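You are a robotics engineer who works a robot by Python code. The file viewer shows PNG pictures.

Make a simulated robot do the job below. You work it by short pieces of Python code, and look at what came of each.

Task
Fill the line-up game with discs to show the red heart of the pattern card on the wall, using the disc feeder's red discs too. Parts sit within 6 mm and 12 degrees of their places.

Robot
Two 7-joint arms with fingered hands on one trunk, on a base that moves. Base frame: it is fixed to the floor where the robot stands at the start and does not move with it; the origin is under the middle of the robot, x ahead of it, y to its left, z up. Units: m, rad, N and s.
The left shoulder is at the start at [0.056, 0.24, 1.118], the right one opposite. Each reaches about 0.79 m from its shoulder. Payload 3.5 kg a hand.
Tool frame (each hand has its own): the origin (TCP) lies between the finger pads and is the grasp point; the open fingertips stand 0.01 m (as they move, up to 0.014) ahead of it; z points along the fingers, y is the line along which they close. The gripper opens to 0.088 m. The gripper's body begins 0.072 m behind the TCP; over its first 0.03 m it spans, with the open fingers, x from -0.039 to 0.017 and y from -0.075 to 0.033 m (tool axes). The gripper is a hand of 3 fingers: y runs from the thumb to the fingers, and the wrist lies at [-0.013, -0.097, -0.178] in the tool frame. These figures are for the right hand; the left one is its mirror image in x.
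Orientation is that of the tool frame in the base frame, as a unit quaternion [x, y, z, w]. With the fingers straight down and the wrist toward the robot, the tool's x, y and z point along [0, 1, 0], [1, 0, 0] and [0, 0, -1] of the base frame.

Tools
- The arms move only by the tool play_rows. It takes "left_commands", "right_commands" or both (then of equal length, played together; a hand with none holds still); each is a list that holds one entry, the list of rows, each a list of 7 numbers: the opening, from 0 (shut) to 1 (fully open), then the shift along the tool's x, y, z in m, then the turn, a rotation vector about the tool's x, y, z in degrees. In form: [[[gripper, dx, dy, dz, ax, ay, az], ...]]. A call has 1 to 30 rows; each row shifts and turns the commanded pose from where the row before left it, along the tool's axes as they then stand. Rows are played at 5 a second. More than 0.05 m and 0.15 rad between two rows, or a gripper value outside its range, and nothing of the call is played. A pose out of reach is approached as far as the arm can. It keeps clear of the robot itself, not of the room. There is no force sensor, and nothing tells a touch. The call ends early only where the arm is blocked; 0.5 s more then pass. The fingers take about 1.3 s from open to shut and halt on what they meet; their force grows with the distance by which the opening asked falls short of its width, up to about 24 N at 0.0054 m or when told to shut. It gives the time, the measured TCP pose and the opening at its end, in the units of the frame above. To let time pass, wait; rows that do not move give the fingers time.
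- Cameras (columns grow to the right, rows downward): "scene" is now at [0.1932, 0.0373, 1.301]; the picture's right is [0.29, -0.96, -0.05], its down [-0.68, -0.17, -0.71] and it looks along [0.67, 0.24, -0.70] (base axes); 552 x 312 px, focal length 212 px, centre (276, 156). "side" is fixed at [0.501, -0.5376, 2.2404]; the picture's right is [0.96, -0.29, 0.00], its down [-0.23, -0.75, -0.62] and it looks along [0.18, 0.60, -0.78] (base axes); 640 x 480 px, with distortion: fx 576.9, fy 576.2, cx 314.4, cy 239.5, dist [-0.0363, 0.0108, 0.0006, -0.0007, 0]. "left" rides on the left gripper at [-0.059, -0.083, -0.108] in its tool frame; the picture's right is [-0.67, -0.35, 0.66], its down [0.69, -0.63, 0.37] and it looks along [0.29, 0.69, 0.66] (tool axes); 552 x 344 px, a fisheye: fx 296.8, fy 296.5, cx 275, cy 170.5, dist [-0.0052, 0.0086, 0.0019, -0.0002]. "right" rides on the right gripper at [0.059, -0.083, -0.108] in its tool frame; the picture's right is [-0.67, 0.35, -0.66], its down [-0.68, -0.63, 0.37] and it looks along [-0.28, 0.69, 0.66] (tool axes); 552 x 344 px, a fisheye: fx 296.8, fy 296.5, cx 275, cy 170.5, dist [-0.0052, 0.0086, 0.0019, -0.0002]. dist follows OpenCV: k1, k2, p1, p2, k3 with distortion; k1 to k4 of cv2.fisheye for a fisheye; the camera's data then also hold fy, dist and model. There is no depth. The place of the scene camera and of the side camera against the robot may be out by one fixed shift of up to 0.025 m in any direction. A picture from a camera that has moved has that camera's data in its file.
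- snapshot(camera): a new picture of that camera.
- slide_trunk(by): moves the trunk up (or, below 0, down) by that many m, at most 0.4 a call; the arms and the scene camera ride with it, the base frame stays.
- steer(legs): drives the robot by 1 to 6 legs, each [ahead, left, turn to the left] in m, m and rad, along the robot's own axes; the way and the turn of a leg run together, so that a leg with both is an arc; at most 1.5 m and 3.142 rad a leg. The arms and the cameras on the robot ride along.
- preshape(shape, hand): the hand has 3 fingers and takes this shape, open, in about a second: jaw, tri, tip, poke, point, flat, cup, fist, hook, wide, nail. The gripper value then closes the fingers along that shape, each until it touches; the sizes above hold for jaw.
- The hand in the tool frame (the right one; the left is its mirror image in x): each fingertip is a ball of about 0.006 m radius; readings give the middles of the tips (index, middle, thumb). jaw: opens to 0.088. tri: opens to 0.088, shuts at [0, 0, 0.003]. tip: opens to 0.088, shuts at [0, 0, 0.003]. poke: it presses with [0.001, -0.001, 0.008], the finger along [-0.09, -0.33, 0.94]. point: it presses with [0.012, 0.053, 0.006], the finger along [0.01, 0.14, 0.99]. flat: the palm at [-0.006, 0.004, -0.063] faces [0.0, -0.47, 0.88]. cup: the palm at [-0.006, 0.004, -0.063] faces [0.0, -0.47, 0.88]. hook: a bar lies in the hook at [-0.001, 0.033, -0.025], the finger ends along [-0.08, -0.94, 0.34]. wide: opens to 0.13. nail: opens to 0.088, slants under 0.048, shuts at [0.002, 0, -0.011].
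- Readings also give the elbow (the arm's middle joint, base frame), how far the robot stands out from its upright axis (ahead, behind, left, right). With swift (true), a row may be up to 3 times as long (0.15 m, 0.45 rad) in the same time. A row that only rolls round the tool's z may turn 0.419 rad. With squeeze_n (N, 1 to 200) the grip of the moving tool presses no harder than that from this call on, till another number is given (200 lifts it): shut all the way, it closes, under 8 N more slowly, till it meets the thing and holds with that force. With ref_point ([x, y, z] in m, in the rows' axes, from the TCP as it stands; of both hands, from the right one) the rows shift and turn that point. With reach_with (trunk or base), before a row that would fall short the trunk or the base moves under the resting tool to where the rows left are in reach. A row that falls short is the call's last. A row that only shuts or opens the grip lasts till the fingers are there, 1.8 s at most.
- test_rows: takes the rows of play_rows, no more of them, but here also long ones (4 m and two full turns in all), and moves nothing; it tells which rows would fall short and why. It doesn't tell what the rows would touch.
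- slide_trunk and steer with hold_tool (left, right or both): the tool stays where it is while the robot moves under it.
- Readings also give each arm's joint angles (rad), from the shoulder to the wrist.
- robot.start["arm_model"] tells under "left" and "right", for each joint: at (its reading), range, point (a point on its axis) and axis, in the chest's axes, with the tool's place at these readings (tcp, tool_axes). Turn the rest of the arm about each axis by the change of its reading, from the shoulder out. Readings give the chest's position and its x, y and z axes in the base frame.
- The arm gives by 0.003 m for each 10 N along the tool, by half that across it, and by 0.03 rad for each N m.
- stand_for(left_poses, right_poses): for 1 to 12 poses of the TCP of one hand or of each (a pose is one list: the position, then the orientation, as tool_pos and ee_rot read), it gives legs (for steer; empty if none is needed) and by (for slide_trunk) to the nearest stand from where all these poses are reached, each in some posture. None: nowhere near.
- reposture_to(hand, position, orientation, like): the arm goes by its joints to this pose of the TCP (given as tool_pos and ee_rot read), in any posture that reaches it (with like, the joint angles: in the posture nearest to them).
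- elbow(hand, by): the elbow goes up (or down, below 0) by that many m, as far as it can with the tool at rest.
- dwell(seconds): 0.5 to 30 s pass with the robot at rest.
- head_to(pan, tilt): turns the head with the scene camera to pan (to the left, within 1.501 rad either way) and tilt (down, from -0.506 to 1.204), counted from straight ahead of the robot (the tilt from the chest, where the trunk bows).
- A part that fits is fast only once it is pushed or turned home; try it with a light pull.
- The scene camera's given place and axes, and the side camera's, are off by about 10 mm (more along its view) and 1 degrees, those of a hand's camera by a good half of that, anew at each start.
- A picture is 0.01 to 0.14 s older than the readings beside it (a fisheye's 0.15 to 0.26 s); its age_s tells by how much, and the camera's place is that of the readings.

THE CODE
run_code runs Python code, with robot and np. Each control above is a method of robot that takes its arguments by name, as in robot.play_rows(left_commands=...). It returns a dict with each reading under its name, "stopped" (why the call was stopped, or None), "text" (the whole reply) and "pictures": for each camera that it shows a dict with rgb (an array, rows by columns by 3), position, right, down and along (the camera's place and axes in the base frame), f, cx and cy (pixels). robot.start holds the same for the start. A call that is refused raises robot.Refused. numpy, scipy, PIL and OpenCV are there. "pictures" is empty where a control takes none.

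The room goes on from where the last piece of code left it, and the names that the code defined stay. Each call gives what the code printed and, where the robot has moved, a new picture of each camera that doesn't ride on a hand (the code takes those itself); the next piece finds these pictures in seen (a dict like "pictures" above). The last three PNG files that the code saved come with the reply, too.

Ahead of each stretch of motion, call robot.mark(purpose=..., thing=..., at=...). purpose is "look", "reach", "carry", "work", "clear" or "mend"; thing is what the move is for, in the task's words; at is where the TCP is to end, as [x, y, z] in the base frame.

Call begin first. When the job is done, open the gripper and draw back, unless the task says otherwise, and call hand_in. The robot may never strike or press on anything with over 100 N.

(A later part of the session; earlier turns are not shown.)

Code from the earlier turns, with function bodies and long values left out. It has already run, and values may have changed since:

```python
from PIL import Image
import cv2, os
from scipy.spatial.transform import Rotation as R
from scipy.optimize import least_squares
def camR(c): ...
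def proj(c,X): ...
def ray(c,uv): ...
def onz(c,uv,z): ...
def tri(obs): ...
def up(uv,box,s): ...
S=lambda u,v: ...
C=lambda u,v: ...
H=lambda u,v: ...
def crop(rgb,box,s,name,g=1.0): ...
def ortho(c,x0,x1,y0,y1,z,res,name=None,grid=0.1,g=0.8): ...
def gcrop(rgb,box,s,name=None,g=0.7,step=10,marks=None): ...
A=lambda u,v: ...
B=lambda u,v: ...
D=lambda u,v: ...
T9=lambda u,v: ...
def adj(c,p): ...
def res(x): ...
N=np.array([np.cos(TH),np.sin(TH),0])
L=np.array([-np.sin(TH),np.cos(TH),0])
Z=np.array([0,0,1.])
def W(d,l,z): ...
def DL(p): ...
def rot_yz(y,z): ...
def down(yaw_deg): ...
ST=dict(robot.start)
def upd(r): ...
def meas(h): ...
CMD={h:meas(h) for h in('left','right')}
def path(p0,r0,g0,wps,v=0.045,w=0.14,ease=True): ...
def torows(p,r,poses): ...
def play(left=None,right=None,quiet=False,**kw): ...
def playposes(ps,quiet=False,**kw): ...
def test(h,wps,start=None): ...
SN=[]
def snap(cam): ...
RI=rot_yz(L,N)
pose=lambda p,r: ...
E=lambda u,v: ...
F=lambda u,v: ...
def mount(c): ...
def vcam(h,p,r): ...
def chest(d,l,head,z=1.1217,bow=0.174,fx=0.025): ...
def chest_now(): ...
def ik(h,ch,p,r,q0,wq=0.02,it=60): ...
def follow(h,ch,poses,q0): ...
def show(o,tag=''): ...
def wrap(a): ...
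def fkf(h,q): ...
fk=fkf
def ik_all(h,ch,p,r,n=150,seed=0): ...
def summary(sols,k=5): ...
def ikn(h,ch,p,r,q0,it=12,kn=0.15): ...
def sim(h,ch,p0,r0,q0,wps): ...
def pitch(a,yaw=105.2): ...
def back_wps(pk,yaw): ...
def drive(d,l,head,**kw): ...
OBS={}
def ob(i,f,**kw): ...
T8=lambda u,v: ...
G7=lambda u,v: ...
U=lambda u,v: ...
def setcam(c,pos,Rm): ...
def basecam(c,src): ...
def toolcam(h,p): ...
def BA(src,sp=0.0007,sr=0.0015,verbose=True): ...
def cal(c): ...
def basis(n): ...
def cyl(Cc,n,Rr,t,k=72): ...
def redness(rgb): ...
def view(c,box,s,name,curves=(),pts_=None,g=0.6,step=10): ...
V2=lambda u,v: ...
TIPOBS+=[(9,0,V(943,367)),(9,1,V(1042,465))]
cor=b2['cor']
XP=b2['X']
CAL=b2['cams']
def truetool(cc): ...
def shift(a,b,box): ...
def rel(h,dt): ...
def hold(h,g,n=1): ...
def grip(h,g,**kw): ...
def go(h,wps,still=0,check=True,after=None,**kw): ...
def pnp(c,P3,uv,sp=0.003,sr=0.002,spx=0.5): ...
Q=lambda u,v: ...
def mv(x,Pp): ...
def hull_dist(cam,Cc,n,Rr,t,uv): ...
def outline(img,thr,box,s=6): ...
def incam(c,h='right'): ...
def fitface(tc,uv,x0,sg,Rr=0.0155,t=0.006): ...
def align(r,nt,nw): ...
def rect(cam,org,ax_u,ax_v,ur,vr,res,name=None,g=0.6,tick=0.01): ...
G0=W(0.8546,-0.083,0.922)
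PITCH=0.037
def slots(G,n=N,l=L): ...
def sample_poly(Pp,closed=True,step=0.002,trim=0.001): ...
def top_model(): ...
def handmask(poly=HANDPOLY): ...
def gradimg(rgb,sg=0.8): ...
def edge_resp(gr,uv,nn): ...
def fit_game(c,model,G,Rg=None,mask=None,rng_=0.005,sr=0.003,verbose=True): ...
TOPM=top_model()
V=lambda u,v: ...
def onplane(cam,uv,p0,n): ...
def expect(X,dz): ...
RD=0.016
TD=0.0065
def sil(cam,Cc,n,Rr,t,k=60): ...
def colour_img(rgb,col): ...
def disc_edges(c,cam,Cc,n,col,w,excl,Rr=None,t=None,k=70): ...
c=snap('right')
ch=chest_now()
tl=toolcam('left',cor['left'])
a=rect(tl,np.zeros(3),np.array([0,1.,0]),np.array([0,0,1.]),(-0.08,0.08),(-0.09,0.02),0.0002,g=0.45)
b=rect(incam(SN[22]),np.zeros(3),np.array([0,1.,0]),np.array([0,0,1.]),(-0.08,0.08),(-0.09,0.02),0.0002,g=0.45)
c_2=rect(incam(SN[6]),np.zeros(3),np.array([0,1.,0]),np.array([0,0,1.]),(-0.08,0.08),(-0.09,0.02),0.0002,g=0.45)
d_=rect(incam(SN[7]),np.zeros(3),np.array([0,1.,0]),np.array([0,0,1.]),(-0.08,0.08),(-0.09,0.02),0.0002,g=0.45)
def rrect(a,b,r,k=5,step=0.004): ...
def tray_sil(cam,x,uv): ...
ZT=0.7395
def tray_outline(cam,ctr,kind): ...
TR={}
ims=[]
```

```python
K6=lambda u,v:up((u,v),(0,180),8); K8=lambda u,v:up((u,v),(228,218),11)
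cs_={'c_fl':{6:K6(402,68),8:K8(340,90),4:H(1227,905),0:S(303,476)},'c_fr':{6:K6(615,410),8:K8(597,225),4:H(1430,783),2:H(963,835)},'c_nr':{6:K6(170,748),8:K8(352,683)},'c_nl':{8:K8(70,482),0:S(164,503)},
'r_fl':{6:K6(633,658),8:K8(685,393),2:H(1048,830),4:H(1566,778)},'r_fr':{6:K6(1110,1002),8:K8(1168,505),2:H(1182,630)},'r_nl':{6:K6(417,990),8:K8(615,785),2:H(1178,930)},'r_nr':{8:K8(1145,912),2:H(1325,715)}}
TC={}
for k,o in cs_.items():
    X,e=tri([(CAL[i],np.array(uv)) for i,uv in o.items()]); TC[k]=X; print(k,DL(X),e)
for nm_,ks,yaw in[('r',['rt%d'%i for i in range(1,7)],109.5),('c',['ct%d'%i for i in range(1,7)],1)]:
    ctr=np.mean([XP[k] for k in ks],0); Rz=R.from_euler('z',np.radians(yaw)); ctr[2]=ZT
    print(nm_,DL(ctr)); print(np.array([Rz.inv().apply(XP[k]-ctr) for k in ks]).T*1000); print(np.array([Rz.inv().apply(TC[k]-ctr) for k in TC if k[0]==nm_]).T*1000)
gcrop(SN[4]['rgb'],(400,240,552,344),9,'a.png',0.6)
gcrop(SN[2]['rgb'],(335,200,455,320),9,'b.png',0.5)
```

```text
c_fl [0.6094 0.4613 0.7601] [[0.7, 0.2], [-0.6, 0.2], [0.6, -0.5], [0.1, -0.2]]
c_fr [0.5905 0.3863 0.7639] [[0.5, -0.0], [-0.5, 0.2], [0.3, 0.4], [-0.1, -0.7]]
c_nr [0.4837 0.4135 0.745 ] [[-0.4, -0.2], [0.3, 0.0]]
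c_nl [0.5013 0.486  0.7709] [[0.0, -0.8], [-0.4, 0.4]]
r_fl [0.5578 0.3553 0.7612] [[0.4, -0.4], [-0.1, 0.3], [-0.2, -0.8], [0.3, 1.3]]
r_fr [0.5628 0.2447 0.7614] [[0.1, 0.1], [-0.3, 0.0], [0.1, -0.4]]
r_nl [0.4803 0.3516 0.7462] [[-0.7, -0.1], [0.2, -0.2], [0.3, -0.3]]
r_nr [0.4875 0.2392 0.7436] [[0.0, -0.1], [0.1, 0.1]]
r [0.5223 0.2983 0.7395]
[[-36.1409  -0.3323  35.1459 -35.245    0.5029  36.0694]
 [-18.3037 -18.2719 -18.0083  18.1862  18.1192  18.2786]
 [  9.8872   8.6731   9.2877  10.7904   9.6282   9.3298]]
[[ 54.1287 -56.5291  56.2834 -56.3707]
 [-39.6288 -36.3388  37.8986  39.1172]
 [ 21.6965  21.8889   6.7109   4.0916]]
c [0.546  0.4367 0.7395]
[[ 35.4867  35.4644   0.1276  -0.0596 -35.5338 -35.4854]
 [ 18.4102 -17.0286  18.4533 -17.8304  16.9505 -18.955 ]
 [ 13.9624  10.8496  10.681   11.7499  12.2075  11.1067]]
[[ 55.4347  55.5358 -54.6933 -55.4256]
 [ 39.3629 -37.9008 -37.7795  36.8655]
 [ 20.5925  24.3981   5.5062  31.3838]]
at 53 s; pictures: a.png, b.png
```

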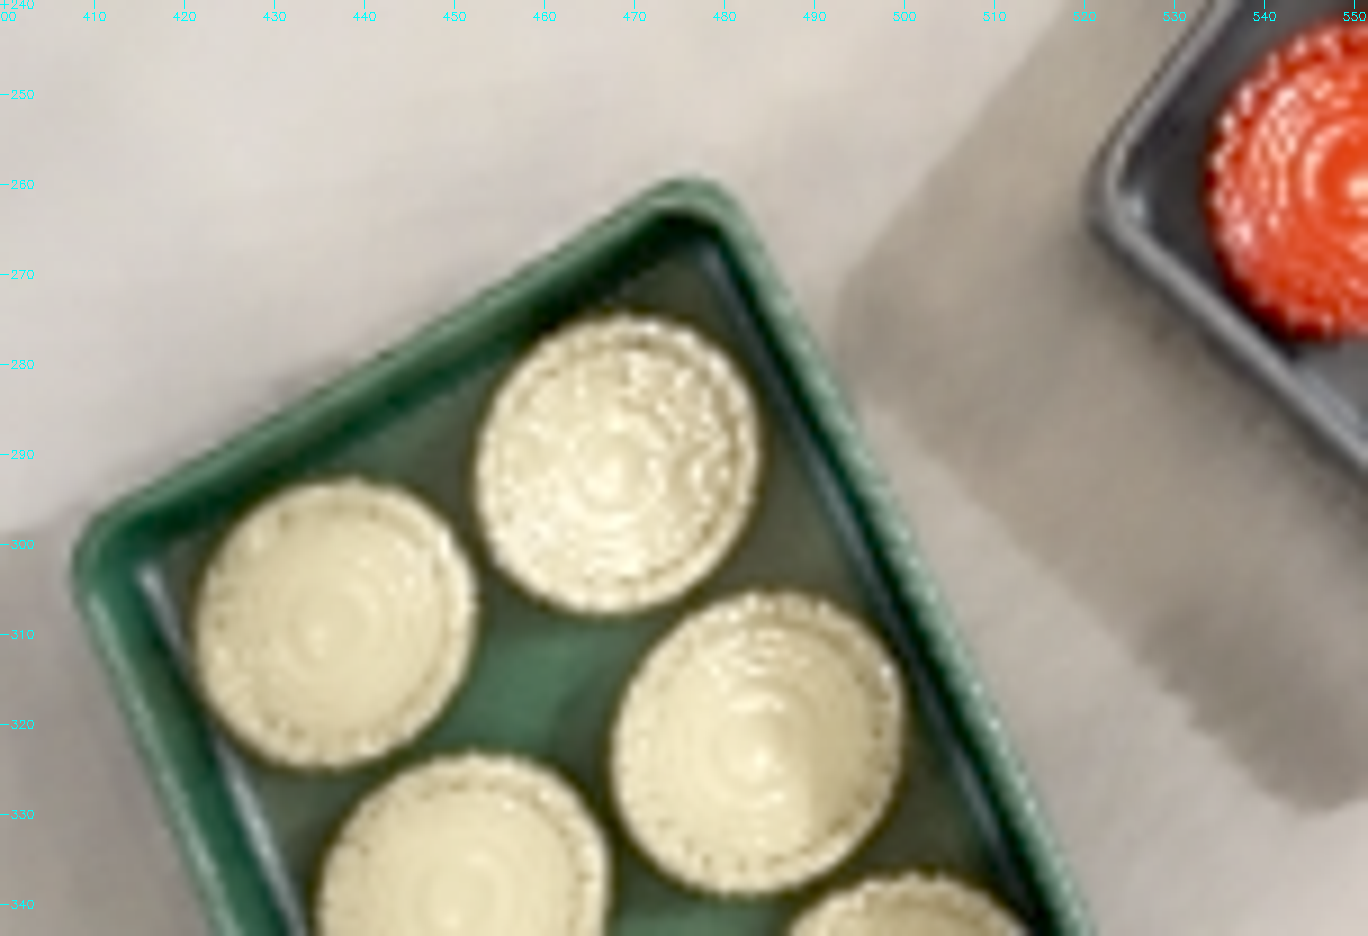

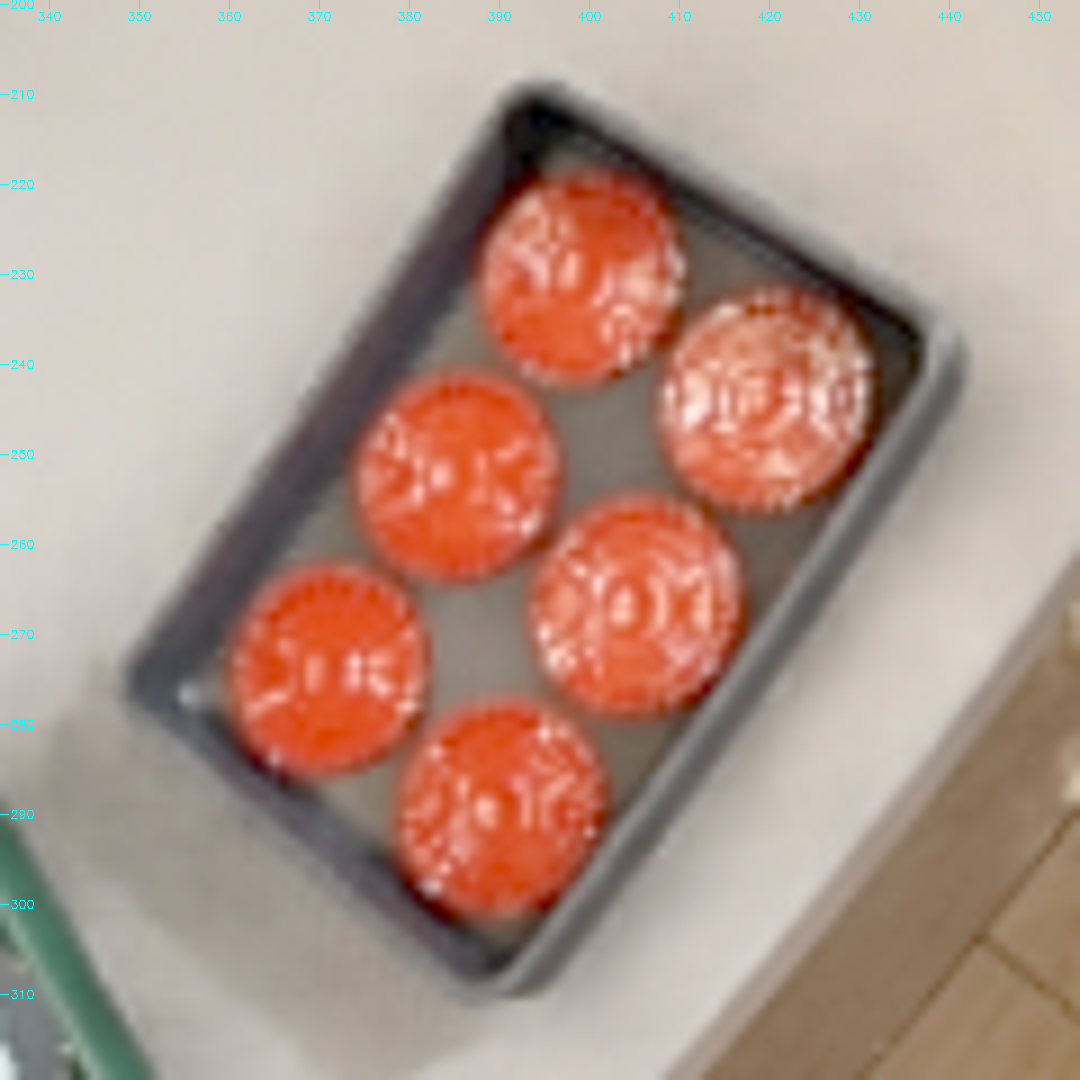

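```python
ch=chest_now()
pA=W(0.70,-0.21,1.04); rA=down(15)
out=sim('right',ch,*CMD['right'],np.array(ST['right_joint angles']),[(CMD['right'][0]+0.05*Z,CMD['right'][1],0.2),(pA,rA,0.2)]); show(out[-1],'A'); qA=out[-1][0]
pB=W(0.72,-0.19,0.97); rB=down(60)
qB,e,pp=ik('right',ch,pB,rB,[1.5,1.4,-1.9,1.1,-0.4,0.8,1.3],it=100); show((qB,e,pp),'B')
def bodypts(h,q,ch):
    t,Rm,pp,ax=fk(h,q); tw=ch[0]+ch[1].apply(t); Rw=ch[1].as_matrix()@Rm
    return DL(tw),DL(tw+Rw@np.array([0.059,-0.083,-0.108])),DL(ch[0]+ch[1].apply(pp[5])),DL(ch[0]+ch[1].apply(pp[3]))
for s in np.linspace(0,1,7): print(np.round(np.concatenate(bodypts('right',qA+(qB-qA)*s,ch)),2))
```

```text
A q [ 1.9   1.83 -1.74  1.66 -1.69  1.03 -2.98] e 0.0630 sh [0.26 0.04 1.14] elb [ 0.32 -0.24  1.23] wr [ 0.6  -0.22  1.22]
B q [ 1.95  1.56 -2.15  1.29 -0.74  1.05  1.69] e 0.0000 sh [0.26 0.04 1.14] elb [ 0.39 -0.22  1.23] wr [ 0.66 -0.27  1.15]
[ 0.7  -0.2   1.04  0.63 -0.15  1.16  0.6  -0.22  1.22  0.32 -0.24  1.23]
[ 0.72 -0.18  1.04  0.69 -0.17  1.18  0.62 -0.23  1.2   0.33 -0.24  1.23]
[ 0.74 -0.18  1.03  0.73 -0.23  1.17  0.63 -0.24  1.19  0.34 -0.24  1.23]
[ 0.76 -0.2   1.02  0.71 -0.29  1.13  0.64 -0.25  1.18  0.35 -0.23  1.23]
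[ 0.75 -0.22  1.    0.67 -0.3   1.08  0.65 -0.25  1.17  0.37 -0.23  1.23]
[ 0.73 -0.21  0.97  0.62 -0.27  1.06  0.65 -0.26  1.16  0.38 -0.22  1.23]
[ 0.72 -0.19  0.97  0.62 -0.21  1.08  0.66 -0.27  1.15  0.39 -0.22  1.23]
at 53 s; pictures: none, as the robot has not moved
```

```python
def repo(h,p,r,like):
    res=upd(robot.reposture_to(hand=h,position=[float(a) for a in p],orientation=[float(a) for a in r.as_quat()],like=[float(a) for a in like])); CMD[h]=(np.array(p),r)
    pm,rm=meas(h); print('repo',res['stopped'],'t',ST['clock'],'err',(DL(pm-p)*1000).round(1),np.degrees((r.inv()*rm).as_rotvec()).round(2),np.round(ST[h+'_joint angles'],2)); return res
p0,r0=CMD['right']; pA=W(0.78,-0.14,1.03); rA=R.from_euler('z',-8,degrees=True)*r0
robot.mark(purpose='clear',thing="line-up game",at=pA.tolist())
r=go('right',[(p0+0.04*Z-0.005*N,r0,0.3,0.03),(pA,rA,0.5)])
if r is not None and not r['stopped']:
    robot.mark(purpose='reach',thing='loose cream disc',at=(XP['cream2']+0.005*Z).tolist())
    res=repo('right',pB,rB,qB); print(res['text'])
    c=snap('right'); view(cal(c),(0,0,552,344),3,'a.png',step=50)
```

```text
right n 5 t 54.8 dlz [ 0.7746 -0.1392  1.028 ] err mm [-5.4  0.8 -2. ] deg [-0.05  0.3   0.25] open 0.0421 j [ 1.94  1.59 -1.87  1.6  -1.77  0.81 -2.59]
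repo None t 58.4 err [ 0.3 -1.1 -0.6] [-0.08  0.14 -0.09] [ 1.83  1.56 -2.03  1.26 -0.77  1.05  1.68]
clock: 58.4
left_tool_pos: [0.249, 0.8199, 1.0035]
left_ee_rot: [0.451, 0.893, 0.001, 0.0]
left_opening: 0.0492
left_shape: nail
left_fingertips: [[0.0, 0.03, -0.0099], [0.0077, -0.0029, -0.04], [0.0002, -0.0302, -0.0109]]
left_joint angles: [-0.421, 1.007, 1.068, 2.517, 1.908, -2.075, 1.351]
left_elbow: [-0.0752, 0.7873, 1.0214]
right_tool_pos: [0.7452, 0.0044, 0.9694]
right_ee_rot: [0.258, 0.966, 0.001, -0.001]
right_opening: 0.0423
right_shape: tip
right_fingertips: [[-0.0003, 0.0267, 0.0028], [-0.0064, -0.0028, -0.0395], [0.0002, -0.028, 0.0021]]
right_joint angles: [1.826, 1.555, -2.028, 1.264, -0.766, 1.051, 1.682]
right_elbow: [0.4311, -0.1112, 1.23]
trunk travel left (down, up): [-0.205, 0.249]
robot x, y, heading: [0.0998, 0.3112, 0.26]
stands out: [0.582, 0.261, 0.57, 0.595]
chest position: [0.1173, 0.3161, 1.134]
chest axes: [[0.9538, 0.2553, -0.1583], [-0.2586, 0.966, 0.0001], [0.153, 0.0408, 0.9874]]
head pan, tilt: [0.295, 0.613]
at 58 s; pictures: scene, side, a.png
```

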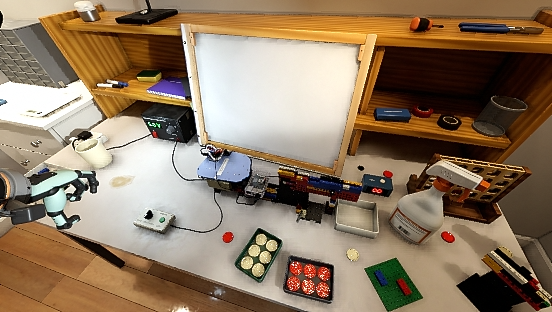

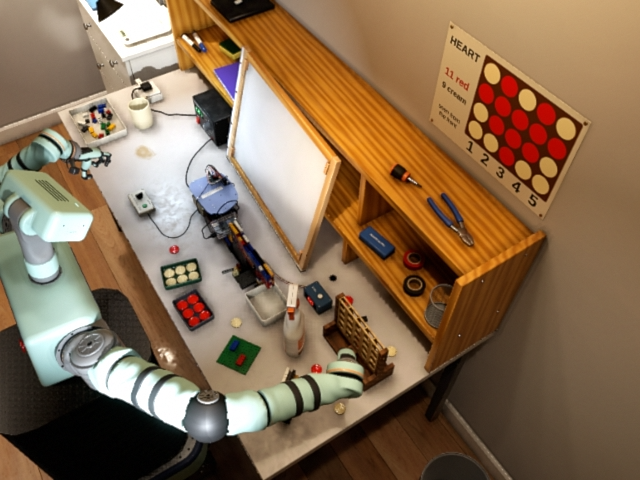

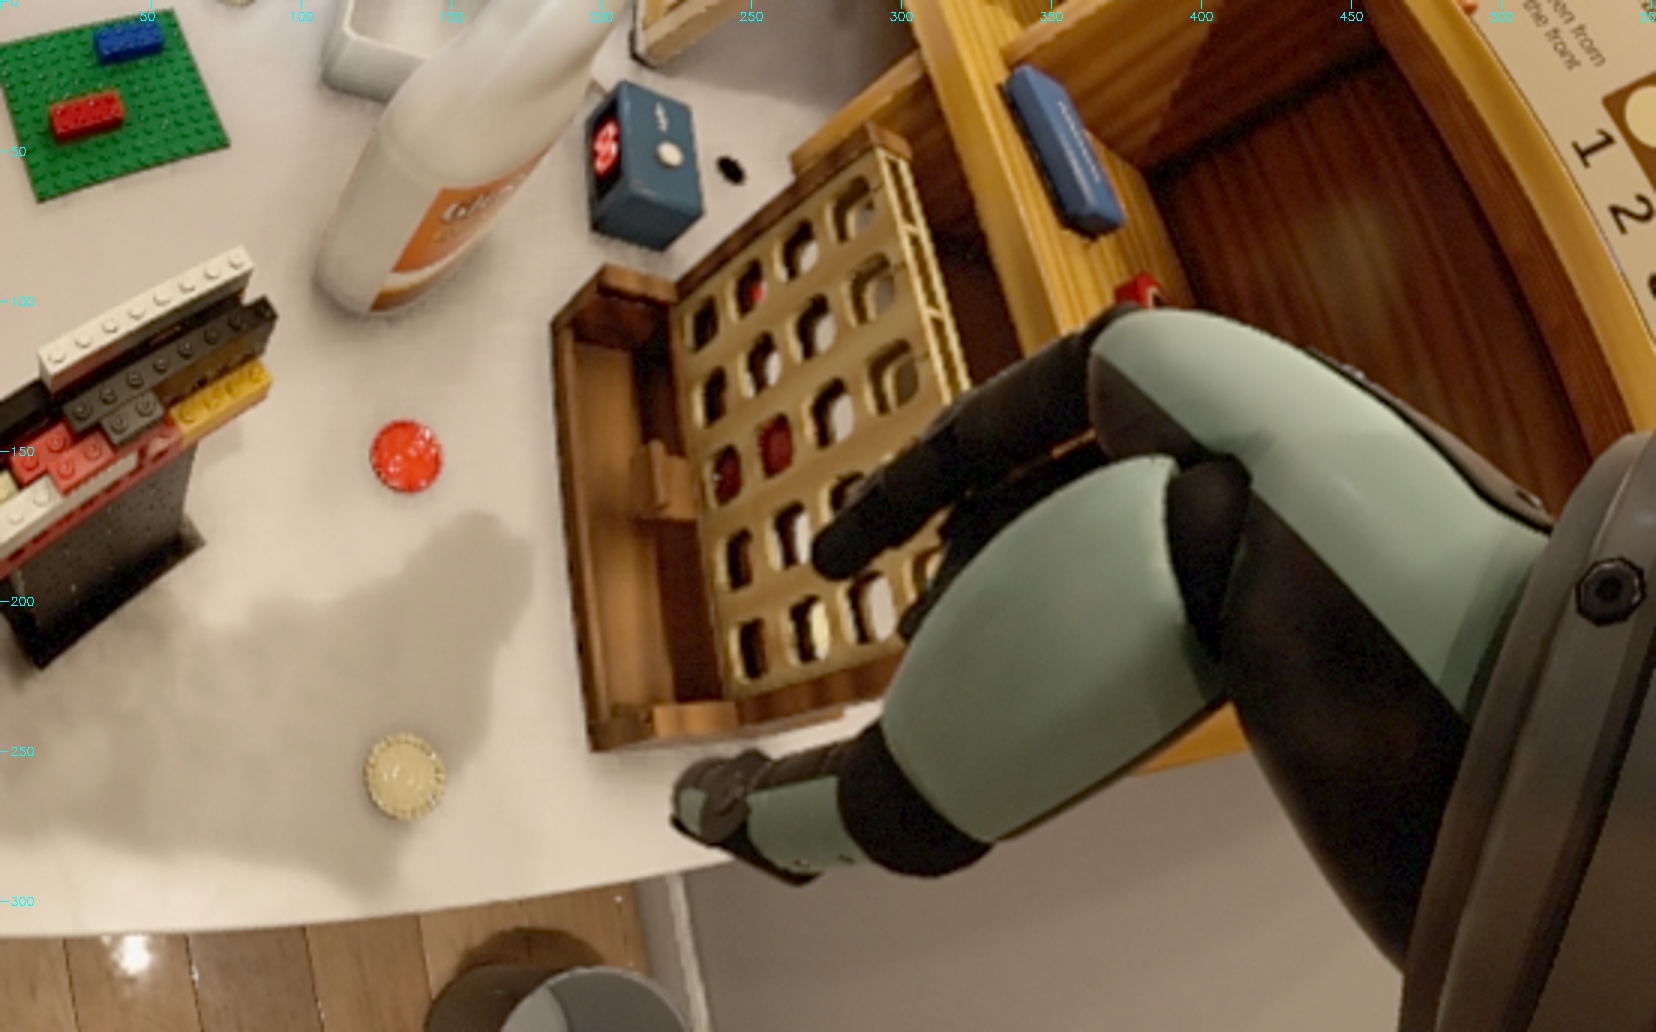

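```python
cB=c; i=c['id']; print(i)
ob(i,H,red2=(406,456),cream2=(405,776),green_b=(230,145),green_c=(37,202),green_a=(173,10),cnt_btn=(670,154),blackknob=(731,170),g_base_fr=(592,752))
V=lambda u,v:up((u,v),(0,0),4)
ob(17,V,red2=(314,646),cream2=(722,615),g_base_fr=(642,395)); ob(22,V,red2=(291,433),cream2=(751,474),g_base_fr=(688,249))
ob(18,H,cnt_btn=(74,514),blackknob=(138,358))
Gf,Rf,cc=fit_game(SN[18],TOPM,G0)
for k,y in[('g_div12',1.5),('g_div23',.5),('g_div34',-.5),('g_div45',-1.5)]: OBS[k][18]=proj(cc,Gf+Rf.apply([0,y*PITCH,0]))[0]
TIPOBS+=[(i,0,H(836,556))]
b3=BA('tcp',sp=0.0012); 
for k in['cream1','red2','cream2','g_div12','g_div23','g_div34','g_div45','g_base_fr','rt5','ct3']: print(k,DL(b3['X'][k]))
```

```text
35
game fit: off mm [-0.1  0.1  0.1] rot deg [ 0.02  0.   -0.06] n 321 rms 0.29
tcp cost 106.8 table 0.7394
   side [ -2.8819   0.8839 -12.4001 -10.8975   8.0522   2.1899]
   scene [ -4.665   -6.0225 -28.3549 -10.2119  11.3093   0.6486]
   left [-2.3924 -4.7374  1.2168 -6.1072  3.7773 -4.5946]
   right [ 3.1935  3.9648  0.897  -0.7381 -1.7842 -1.2762]
   snap 0 side [-0.   0.  -0.  -0.1  0.1  0. ]
   snap 1 scene [ 0.4  1.1 -1.3 -1.4  0.  -0.8]
   snap 2 left [-2.7 -0.2 -1.   0.3 -0.1  0.3]
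   snap 3 right [-0.   0.   0.1 -0.7 -0.5 -1.3]
   snap 4 left [ 1.1 -0.1  0.4 -0.   0.1 -0.2]
   snap 5 left [ 0.1  0.   0.5 -0.5  0.2 -0.3]
   snap 6 right [ 0.5  2.1  0.1 -0.9 -0.1  1.3]
   snap 7 right [-2.3  0.8  0.1  1.3 -0.8 -0. ]
   snap 8 scene [-0.4 -1.2  1.   0.8  0.5  0.8]
   snap 9 right [ 1.5 -0.3 -0.2 -2.   0.9  1.3]
   snap 17 right [-0.   0.5  0.  -0.1 -0.  -0.3]
   snap 18 right [ 0.2 -0.9  0.4  0.2  0.3  1.1]
   snap 22 right [-0.5 -0.2 -0.8  0.3 -0.3 -0.1]
   snap 35 right [  0.2   0.4  -0.    1.    0.4 -56.1]
   tips [[0.2, -0.2], [-0.9, -0.6], [0.3, 0.5], [-2.2, -1.9], [0.0, -0.0], [0.2, 0.9], [1.4, 0.0]]
cream1 [0.6117 0.1941 0.7437]
red2 [ 0.7314 -0.0611  0.7432]
cream2 [ 0.7232 -0.191   0.7431]
g_div12 [ 0.8554 -0.0272  0.9228]
g_div23 [ 0.8557 -0.0643  0.922 ]
g_div34 [ 0.8559 -0.1017  0.9214]
g_div45 [ 0.856  -0.1392  0.9211]
g_base_fr [ 0.8072 -0.1865  0.7404]
rt5 [0.5036 0.2969 0.7498]
ct3 [0.55   0.4537 0.7509]
at 58 s; pictures: none, as the robot has not moved
```

```python
upd(robot.dwell(seconds=0.5)); c=snap('right'); print(c['id'],c['tp']-cB['tp'],np.degrees((cB['tr'].inv()*c['tr']).as_rotvec()))
cc=cal(c)
view(cc,(0,0,330,300),4,'a.png',pts_=np.array([XP[k] for k in['red2','cream2','green_a','green_b','green_c','cnt_btn','blackknob','g_base_fr','g_div12','g_div23']]),step=20)
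print(proj(cal(cB),XP['red2']),proj(cc,XP['red2']),H(406,456))
```

```text
36 [ 0.0001  0.0001 -0.0001] [-0.0292 -0.1106 -0.251 ]
[[135.0994 159.2584]] [[135.1823 159.1162]] (134.83333333333334, 151.5)
at 59 s; pictures: scene, side, a.png
```

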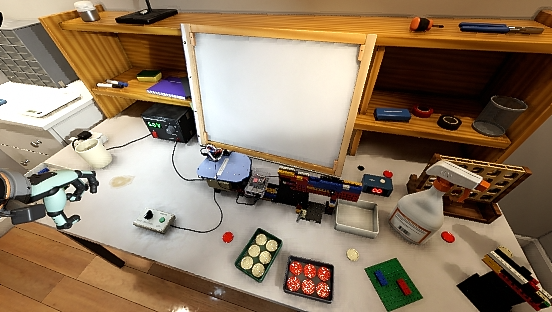

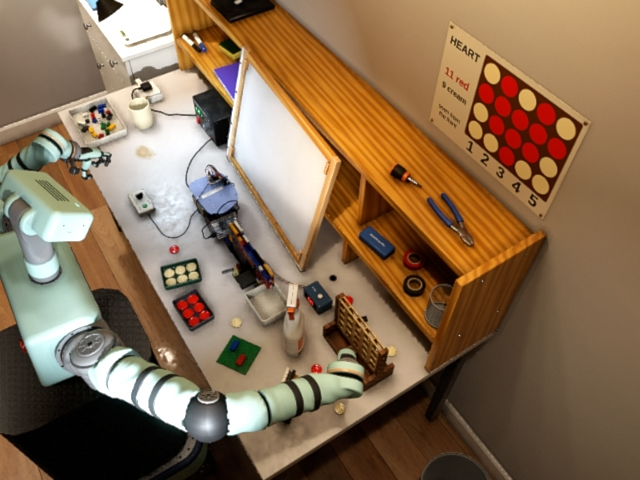

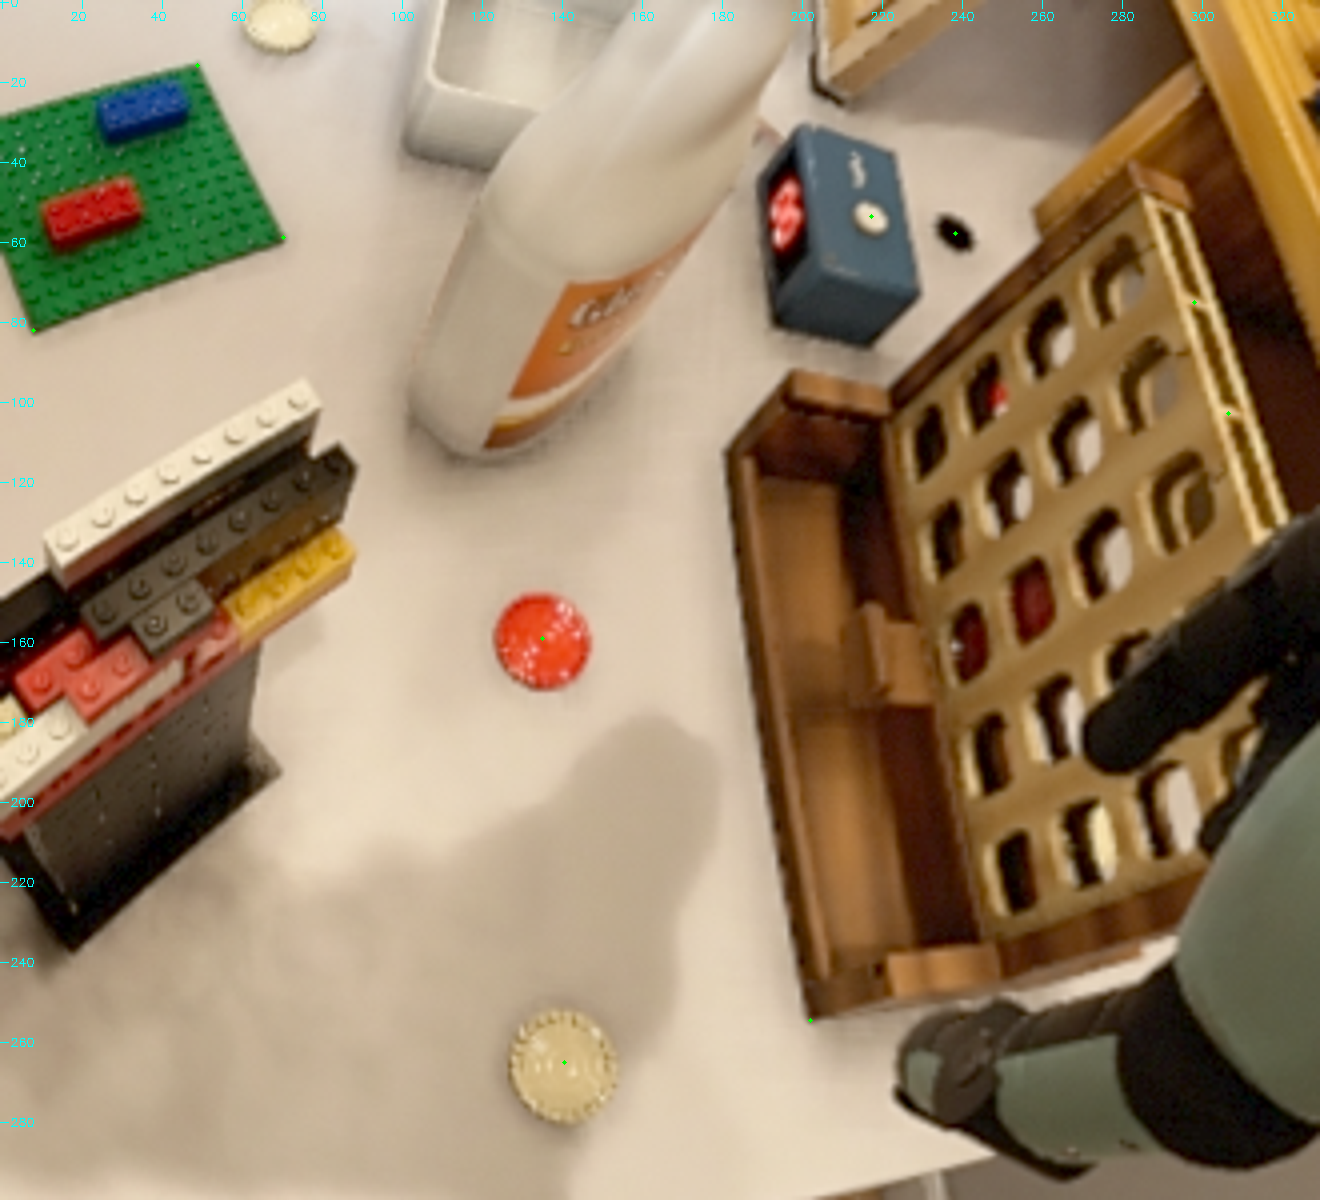

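```python
for k in OBS: OBS[k].pop(35,None)
TIPOBS=[t for t in TIPOBS if t[0]!=35]
ob(36,V,red2=(543,641),cream2=(563,1067),green_b=(284,238),green_c=(33,334),green_a=(198,64),cnt_btn=(871,217),blackknob=(955,233),g_base_fr=(809,1023),g_div12=(1195,302),g_div23=(1229,412))
TIPOBS+=[(36,0,V(1118,740))]
b3=BA('tcp',sp=0.0012); cor=b3['cor']; XP=b3['X']; CAL=b3['cams']; ZT=b3['zt']
print([(k,DL(XP[k])) for k in['cream1','red2','cream2','g_div12','g_div45']])
pk=XP['cream2'].copy(); pk[2]=ZT+0.0085
robot.mark(purpose='reach',thing='loose cream disc',at=pk.tolist())
r=go('right',[(pk+0.08*Z,rB,0.5),(pk+0.035*Z,rB,0.5,0.02)],still=2)
c=snap('right'); cc=cal(c); print(c['tips'])
view(cc,(140,150,330,320),7,'a.png',cyl(np.r_[pk[:2],ZT+TD/2],Z,RD,TD),pts_=c['tp']+c['tr'].apply(c['tips']))
```

```text
tcp cost 67.3 table 0.7386
   side [ -4.6323   4.6392 -13.0209  -8.5897   9.0836   1.0412]
   scene [ -4.2003  -5.3237 -28.5186  -9.004   10.6741   0.8977]
   left [-1.9372 -4.7063  1.1867 -5.4676  1.9188 -3.9855]
   right [ 3.4395  3.9759  1.3759 -0.968  -3.3906  0.5017]
   snap 0 side [-0.   0.  -0.  -0.1  0.1  0. ]
   snap 1 scene [ 0.5  1.4 -1.2 -1.3  0.  -0.9]
   snap 2 left [-2.4 -0.1 -0.9  0.1 -0.3  0.3]
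   snap 3 right [ 0.2  0.3  0.2 -0.2 -0.  -2.4]
   snap 4 left [ 0.8 -0.1  0.4  0.1  0.1 -0.1]
   snap 5 left [ 0.2 -0.1  0.5 -0.5  0.2 -0.3]
   snap 6 right [ 1.   2.  -0.  -0.6  0.4  0.7]
   snap 7 right [-2.4  0.8  0.2  1.3 -0.8 -0.2]
   snap 8 scene [-0.6 -1.5  0.9  0.8  0.5  0.9]
   snap 9 right [ 1.3 -0.4 -0.1 -2.   0.9  1.1]
   snap 17 right [-0.1  0.4  0.1 -0.1 -0.1 -0.3]
   snap 18 right [ 0.3 -0.7  0.1  0.3  0.2  1.2]
   snap 22 right [-0.7 -0.2 -0.7  0.3 -0.3 -0.1]
   snap 36 right [-0.2 -0.   0.1  0.2 -0.3 -0.7]
   tips [[0.2, -0.2], [-0.8, -0.6], [0.4, 0.3], [-2.1, -2.0], [0.1, -0.1], [0.3, 0.9], [0.7, 0.3]]
[('cream1', array([0.6121, 0.1942, 0.7431])), ('red2', array([ 0.7321, -0.0612,  0.7425])), ('cream2', array([ 0.7237, -0.1912,  0.7424])), ('g_div12', array([ 0.8555, -0.0273,  0.9228])), ('g_div45', array([ 0.8559, -0.1393,  0.9208]))]
right n 8 t 61.1 dlz [ 0.7243 -0.1907  0.7816] err mm [ 0.7  0.5 -0.5] deg [ 0.03  0.11 -0.34] open 0.0423 j [ 1.29  1.28 -1.83  1.02 -0.43  0.82  1.37]
[[-0.0003  0.0267  0.0028]
 [-0.0064 -0.0028 -0.0395]
 [ 0.0002 -0.028   0.0021]]
at 61 s; pictures: scene, side, a.png
```

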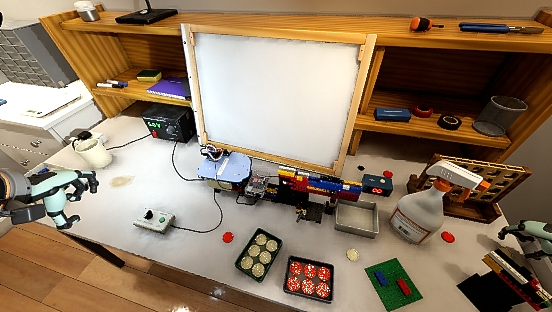

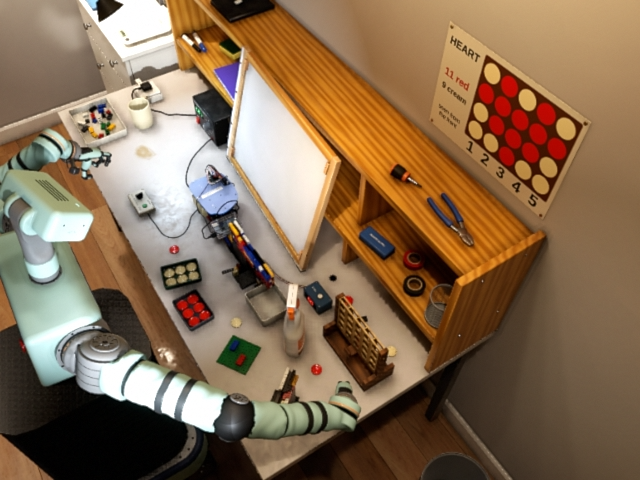

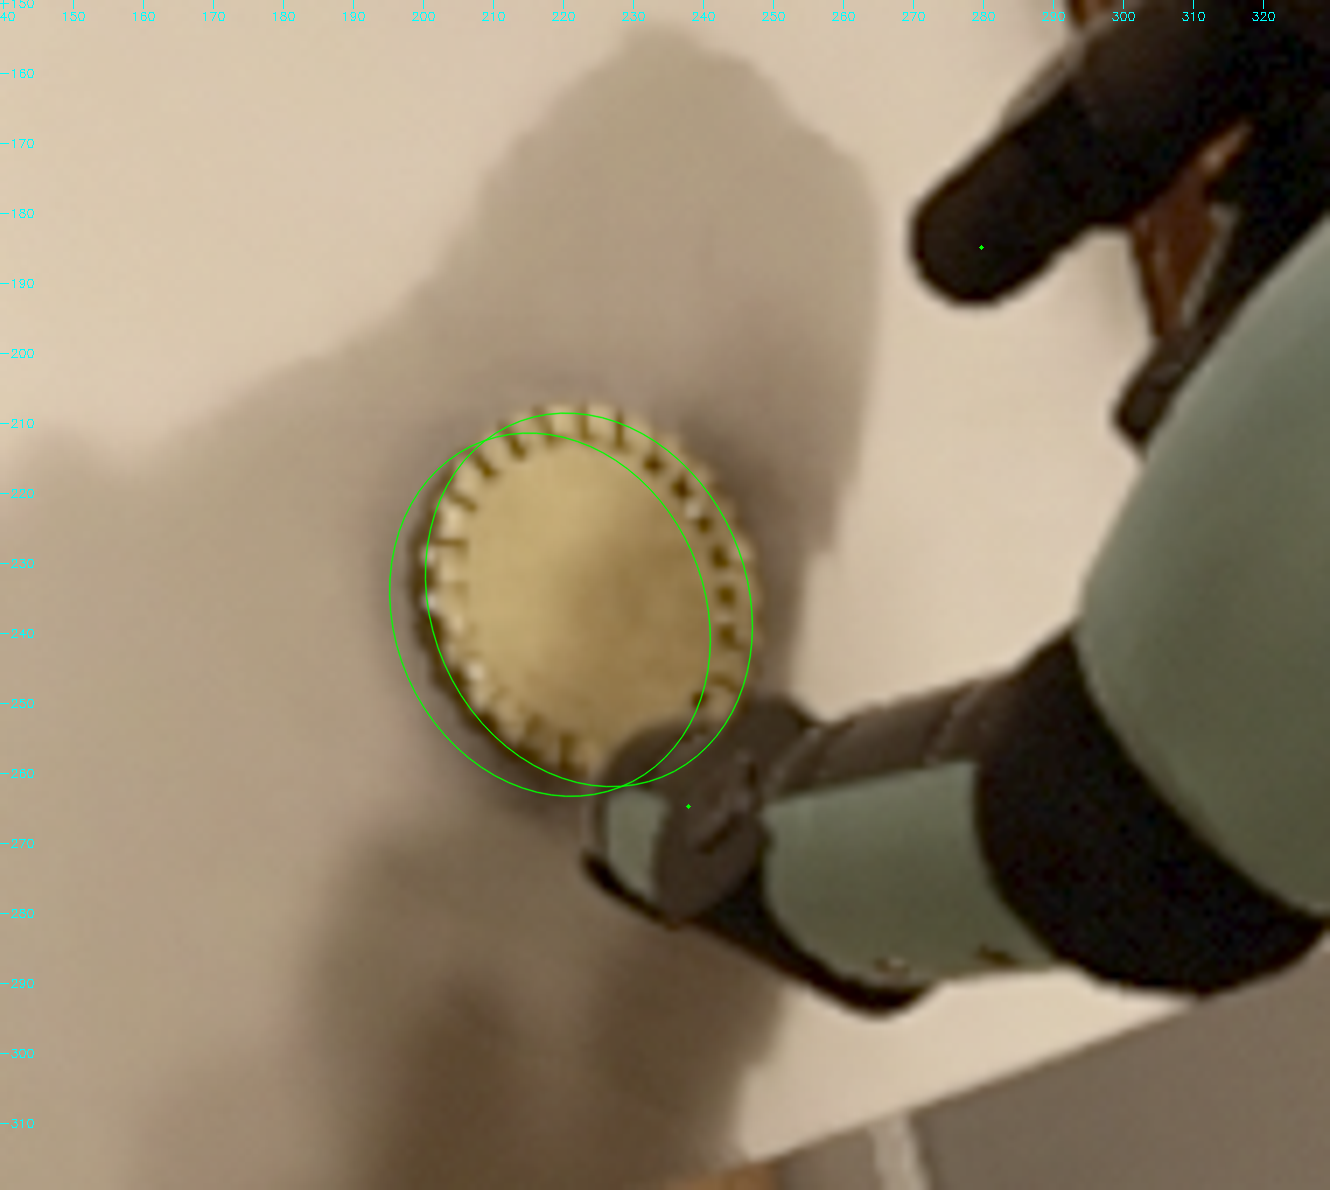

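```python
cH=c
dc=onz(cc,up((589,593),(140,150),7),ZT+0.006); print(DL(dc))
tgt=np.r_[dc[:2],ZT+0.0085]-rB.apply([0,-0.0006,0]); dlt=tgt-c['tp']; print(DL(dlt)); p0=CMD['right'][0]
r=go('right',[(p0+dlt+0.008*Z,rB,0.48,0.015),(p0+dlt,rB,0.46,0.004)],still=2)
c=snap('right'); cc=cal(c); print(c['tips'])
view(cc,(190,150,330,300),8,'a.png',cyl(np.r_[dc[:2],ZT+TD/2],Z,RD,TD),pts_=c['tp']+c['tr'].apply(c['tips']),g=0.5)
```

```text
[ 0.7234 -0.1907  0.7446]
[-0.0005  0.0004 -0.0345]
right n 6 t 62.4 dlz [ 0.7237 -0.1903  0.7494] err mm [0.6 0.5 1.8] deg [-0.11  0.03  0.27] open 0.0413 j [ 1.2   1.21 -1.79  0.92 -0.39  0.82  1.31]
[[-0.0003  0.0266  0.0028]
 [-0.0064 -0.0028 -0.0395]
 [ 0.0001 -0.0267  0.0024]]
at 62 s; pictures: scene, side, a.png
```

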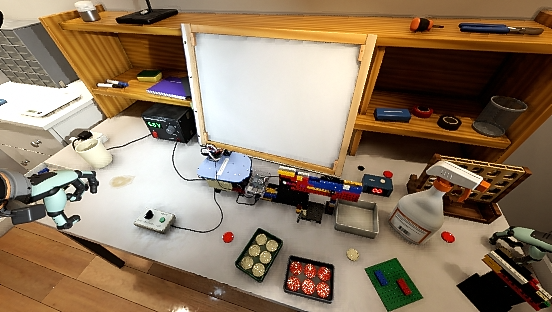

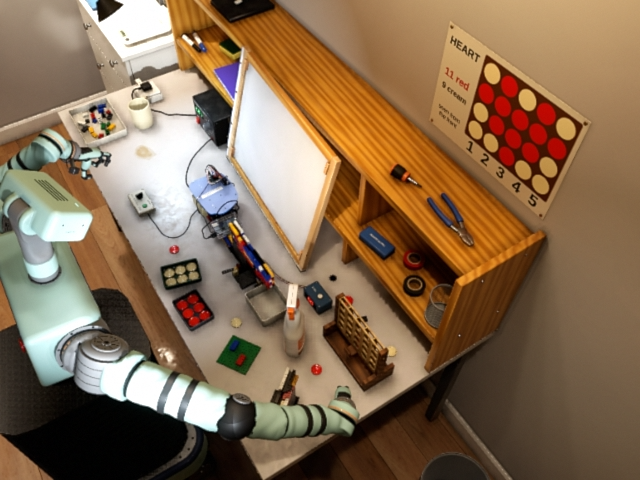

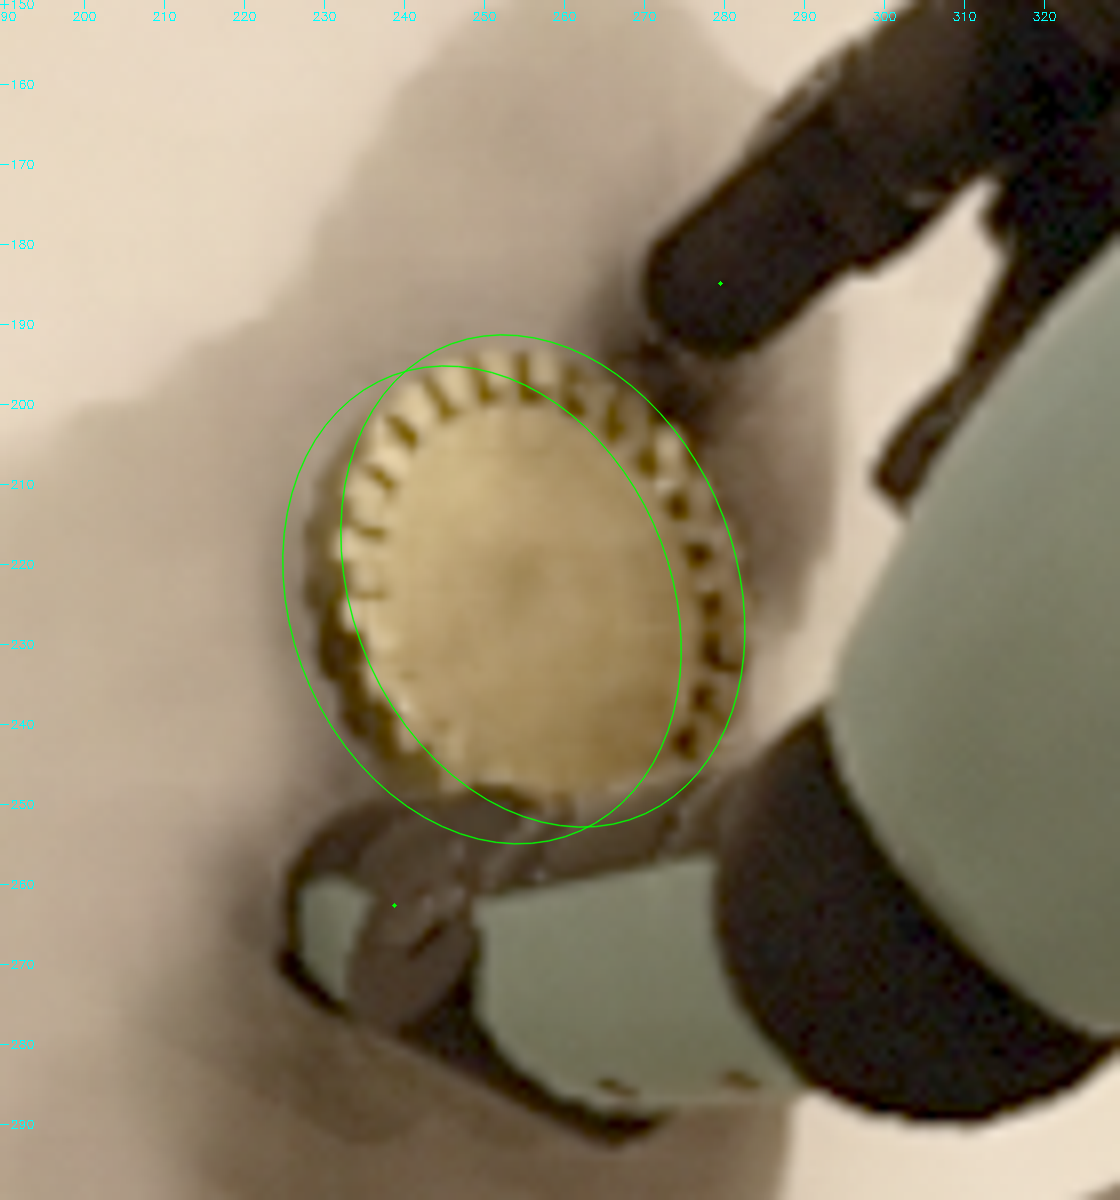

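```python
def reldisp(ca,cb,X,half=22):
    """true extra shift of the hand between two pictures (beyond the readings), from patches round known points"""
    A_,B_=cal(ca),cal(cb); uvs=[];Xs=[]
    for Xk in X:
        res_=0.0005; ia=rect(A_,Xk,-L,-N,(-half*1e-3,half*1e-3),(-half*1e-3,half*1e-3),res_,tick=0); ib=rect(B_,Xk,-L,-N,(-half*1e-3,half*1e-3),(-half*1e-3,half*1e-3),res_,tick=0)
        g=lambda im:cv2.cvtColor(im,cv2.COLOR_RGB2GRAY).astype(np.float32)
        Wm=np.eye(2,3,dtype=np.float32); cc_,Wm=cv2.findTransformECC(g(ia),g(ib),Wm,cv2.MOTION_TRANSLATION)
        uvs.append(proj(B_,Xk-L*Wm[0,2]*res_-N*Wm[1,2]*res_)[0]); Xs.append(Xk); print(round(cc_,3),Wm[:,2]*res_*1000)
    b2_,e=pnp(cb,Xs,uvs,sp=0.004,sr=0.0012,spx=0.25); return b2_['position']-B_['position'],e
d,e=reldisp(cH,c,[XP['red2'],XP['g_base_fr'],np.r_[dc[:2],ZT+0.005]+0.006*rB.apply([0,1,0])],half=17)
print(DL(d)*1000,e,'true descent',(c['tp']+d-cH['tp'])[2],'commanded',dlt[2])
view(cal(c),(0,0,552,344),2.5,'a.png',step=50)
```

```text
0.901 [1.3835 0.6694]
0.942 [-3.0095 20.8331]
0.619 [-0.3156  2.7371]
[-6.2876 -2.3117  9.56  ] [-2.5  3.9  7.6  0.5 -3.4 -3. ] true descent -0.022639971809749748 commanded -0.03451251913102116
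at 62 s; pictures: a.png
```

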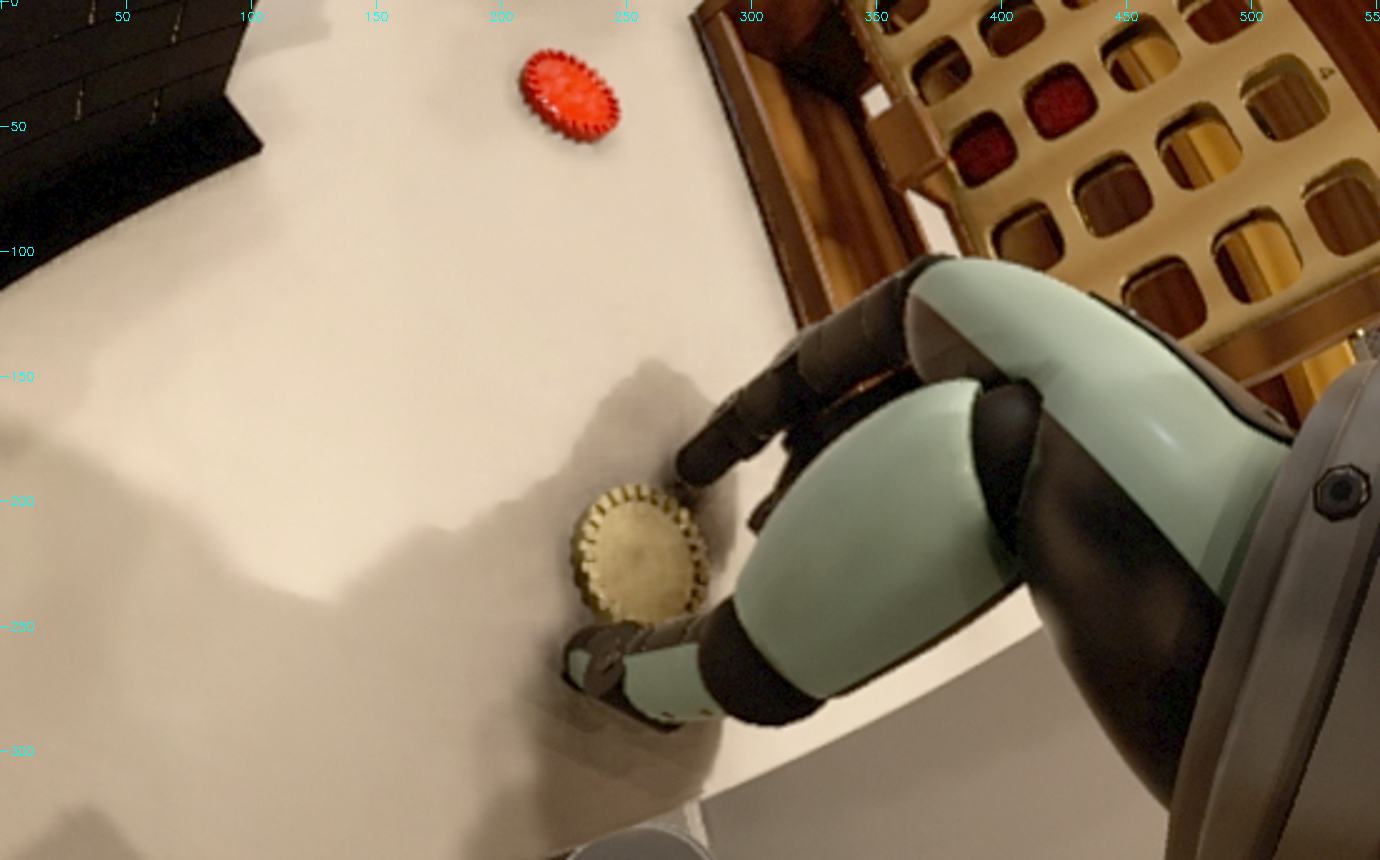

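```python
G0=W(0.8555,-0.0832,0.9218)
def front_model(hw=0.012,hh=0.012,rc=0.007,z0=-0.020,pz=0.0317,xf=-0.0085,top=True,rows=range(4),n=20):
    base=rrect(hw,hh,rc,k=12); base=np.vstack([base,base[:1]]); s=np.r_[0,np.cumsum(np.linalg.norm(np.diff(base,axis=0),axis=1))]; q=np.linspace(0,s[-1],n,endpoint=False)
    f=lambda q:np.stack([np.interp(q%s[-1],s,base[:,0]),np.interp(q%s[-1],s,base[:,1])],1); b=f(q); t=f(q+2e-4)-f(q-2e-4); t/=np.linalg.norm(t,axis=1,keepdims=True)
    Pp=[];Tg=[]
    for k in range(-2,3):
        for j in rows: Pp.append(np.c_[np.full(n,xf),k*PITCH+b[:,0],z0-j*pz+b[:,1]]); Tg.append(np.c_[np.zeros(n),t])
    if top:
        a,b_=sample_poly(np.array([[xf,-0.092,0],[xf,0.092,0]]),False,step=0.003); Pp.append(a);Tg.append(b_)
    return np.vstack(Pp),np.vstack(Tg)
ims=[rect(cal(s),G0-0.0085*N,-L,-Z,(-0.11,0.11),(-0.01,0.14),0.00028,g=0.7) for s in(cH,c,SN[36])]
Gf,Rf,cc=fit_game(SN[20],TOPM,G0); ims.append(rect(cc,Gf-0.0085*N,-L,-Z,(-0.11,0.11),(-0.01,0.14),0.00028,g=0.7))
Image.fromarray(np.vstack([np.hstack(ims[:2]),np.hstack(ims[2:])])).save('b.png')
```

```text
game fit: off mm [0.8 2.7 1.9] rot deg [ 0.02  0.   -0.06] n 240 rms 0.3
at 62 s; pictures: b.png
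```

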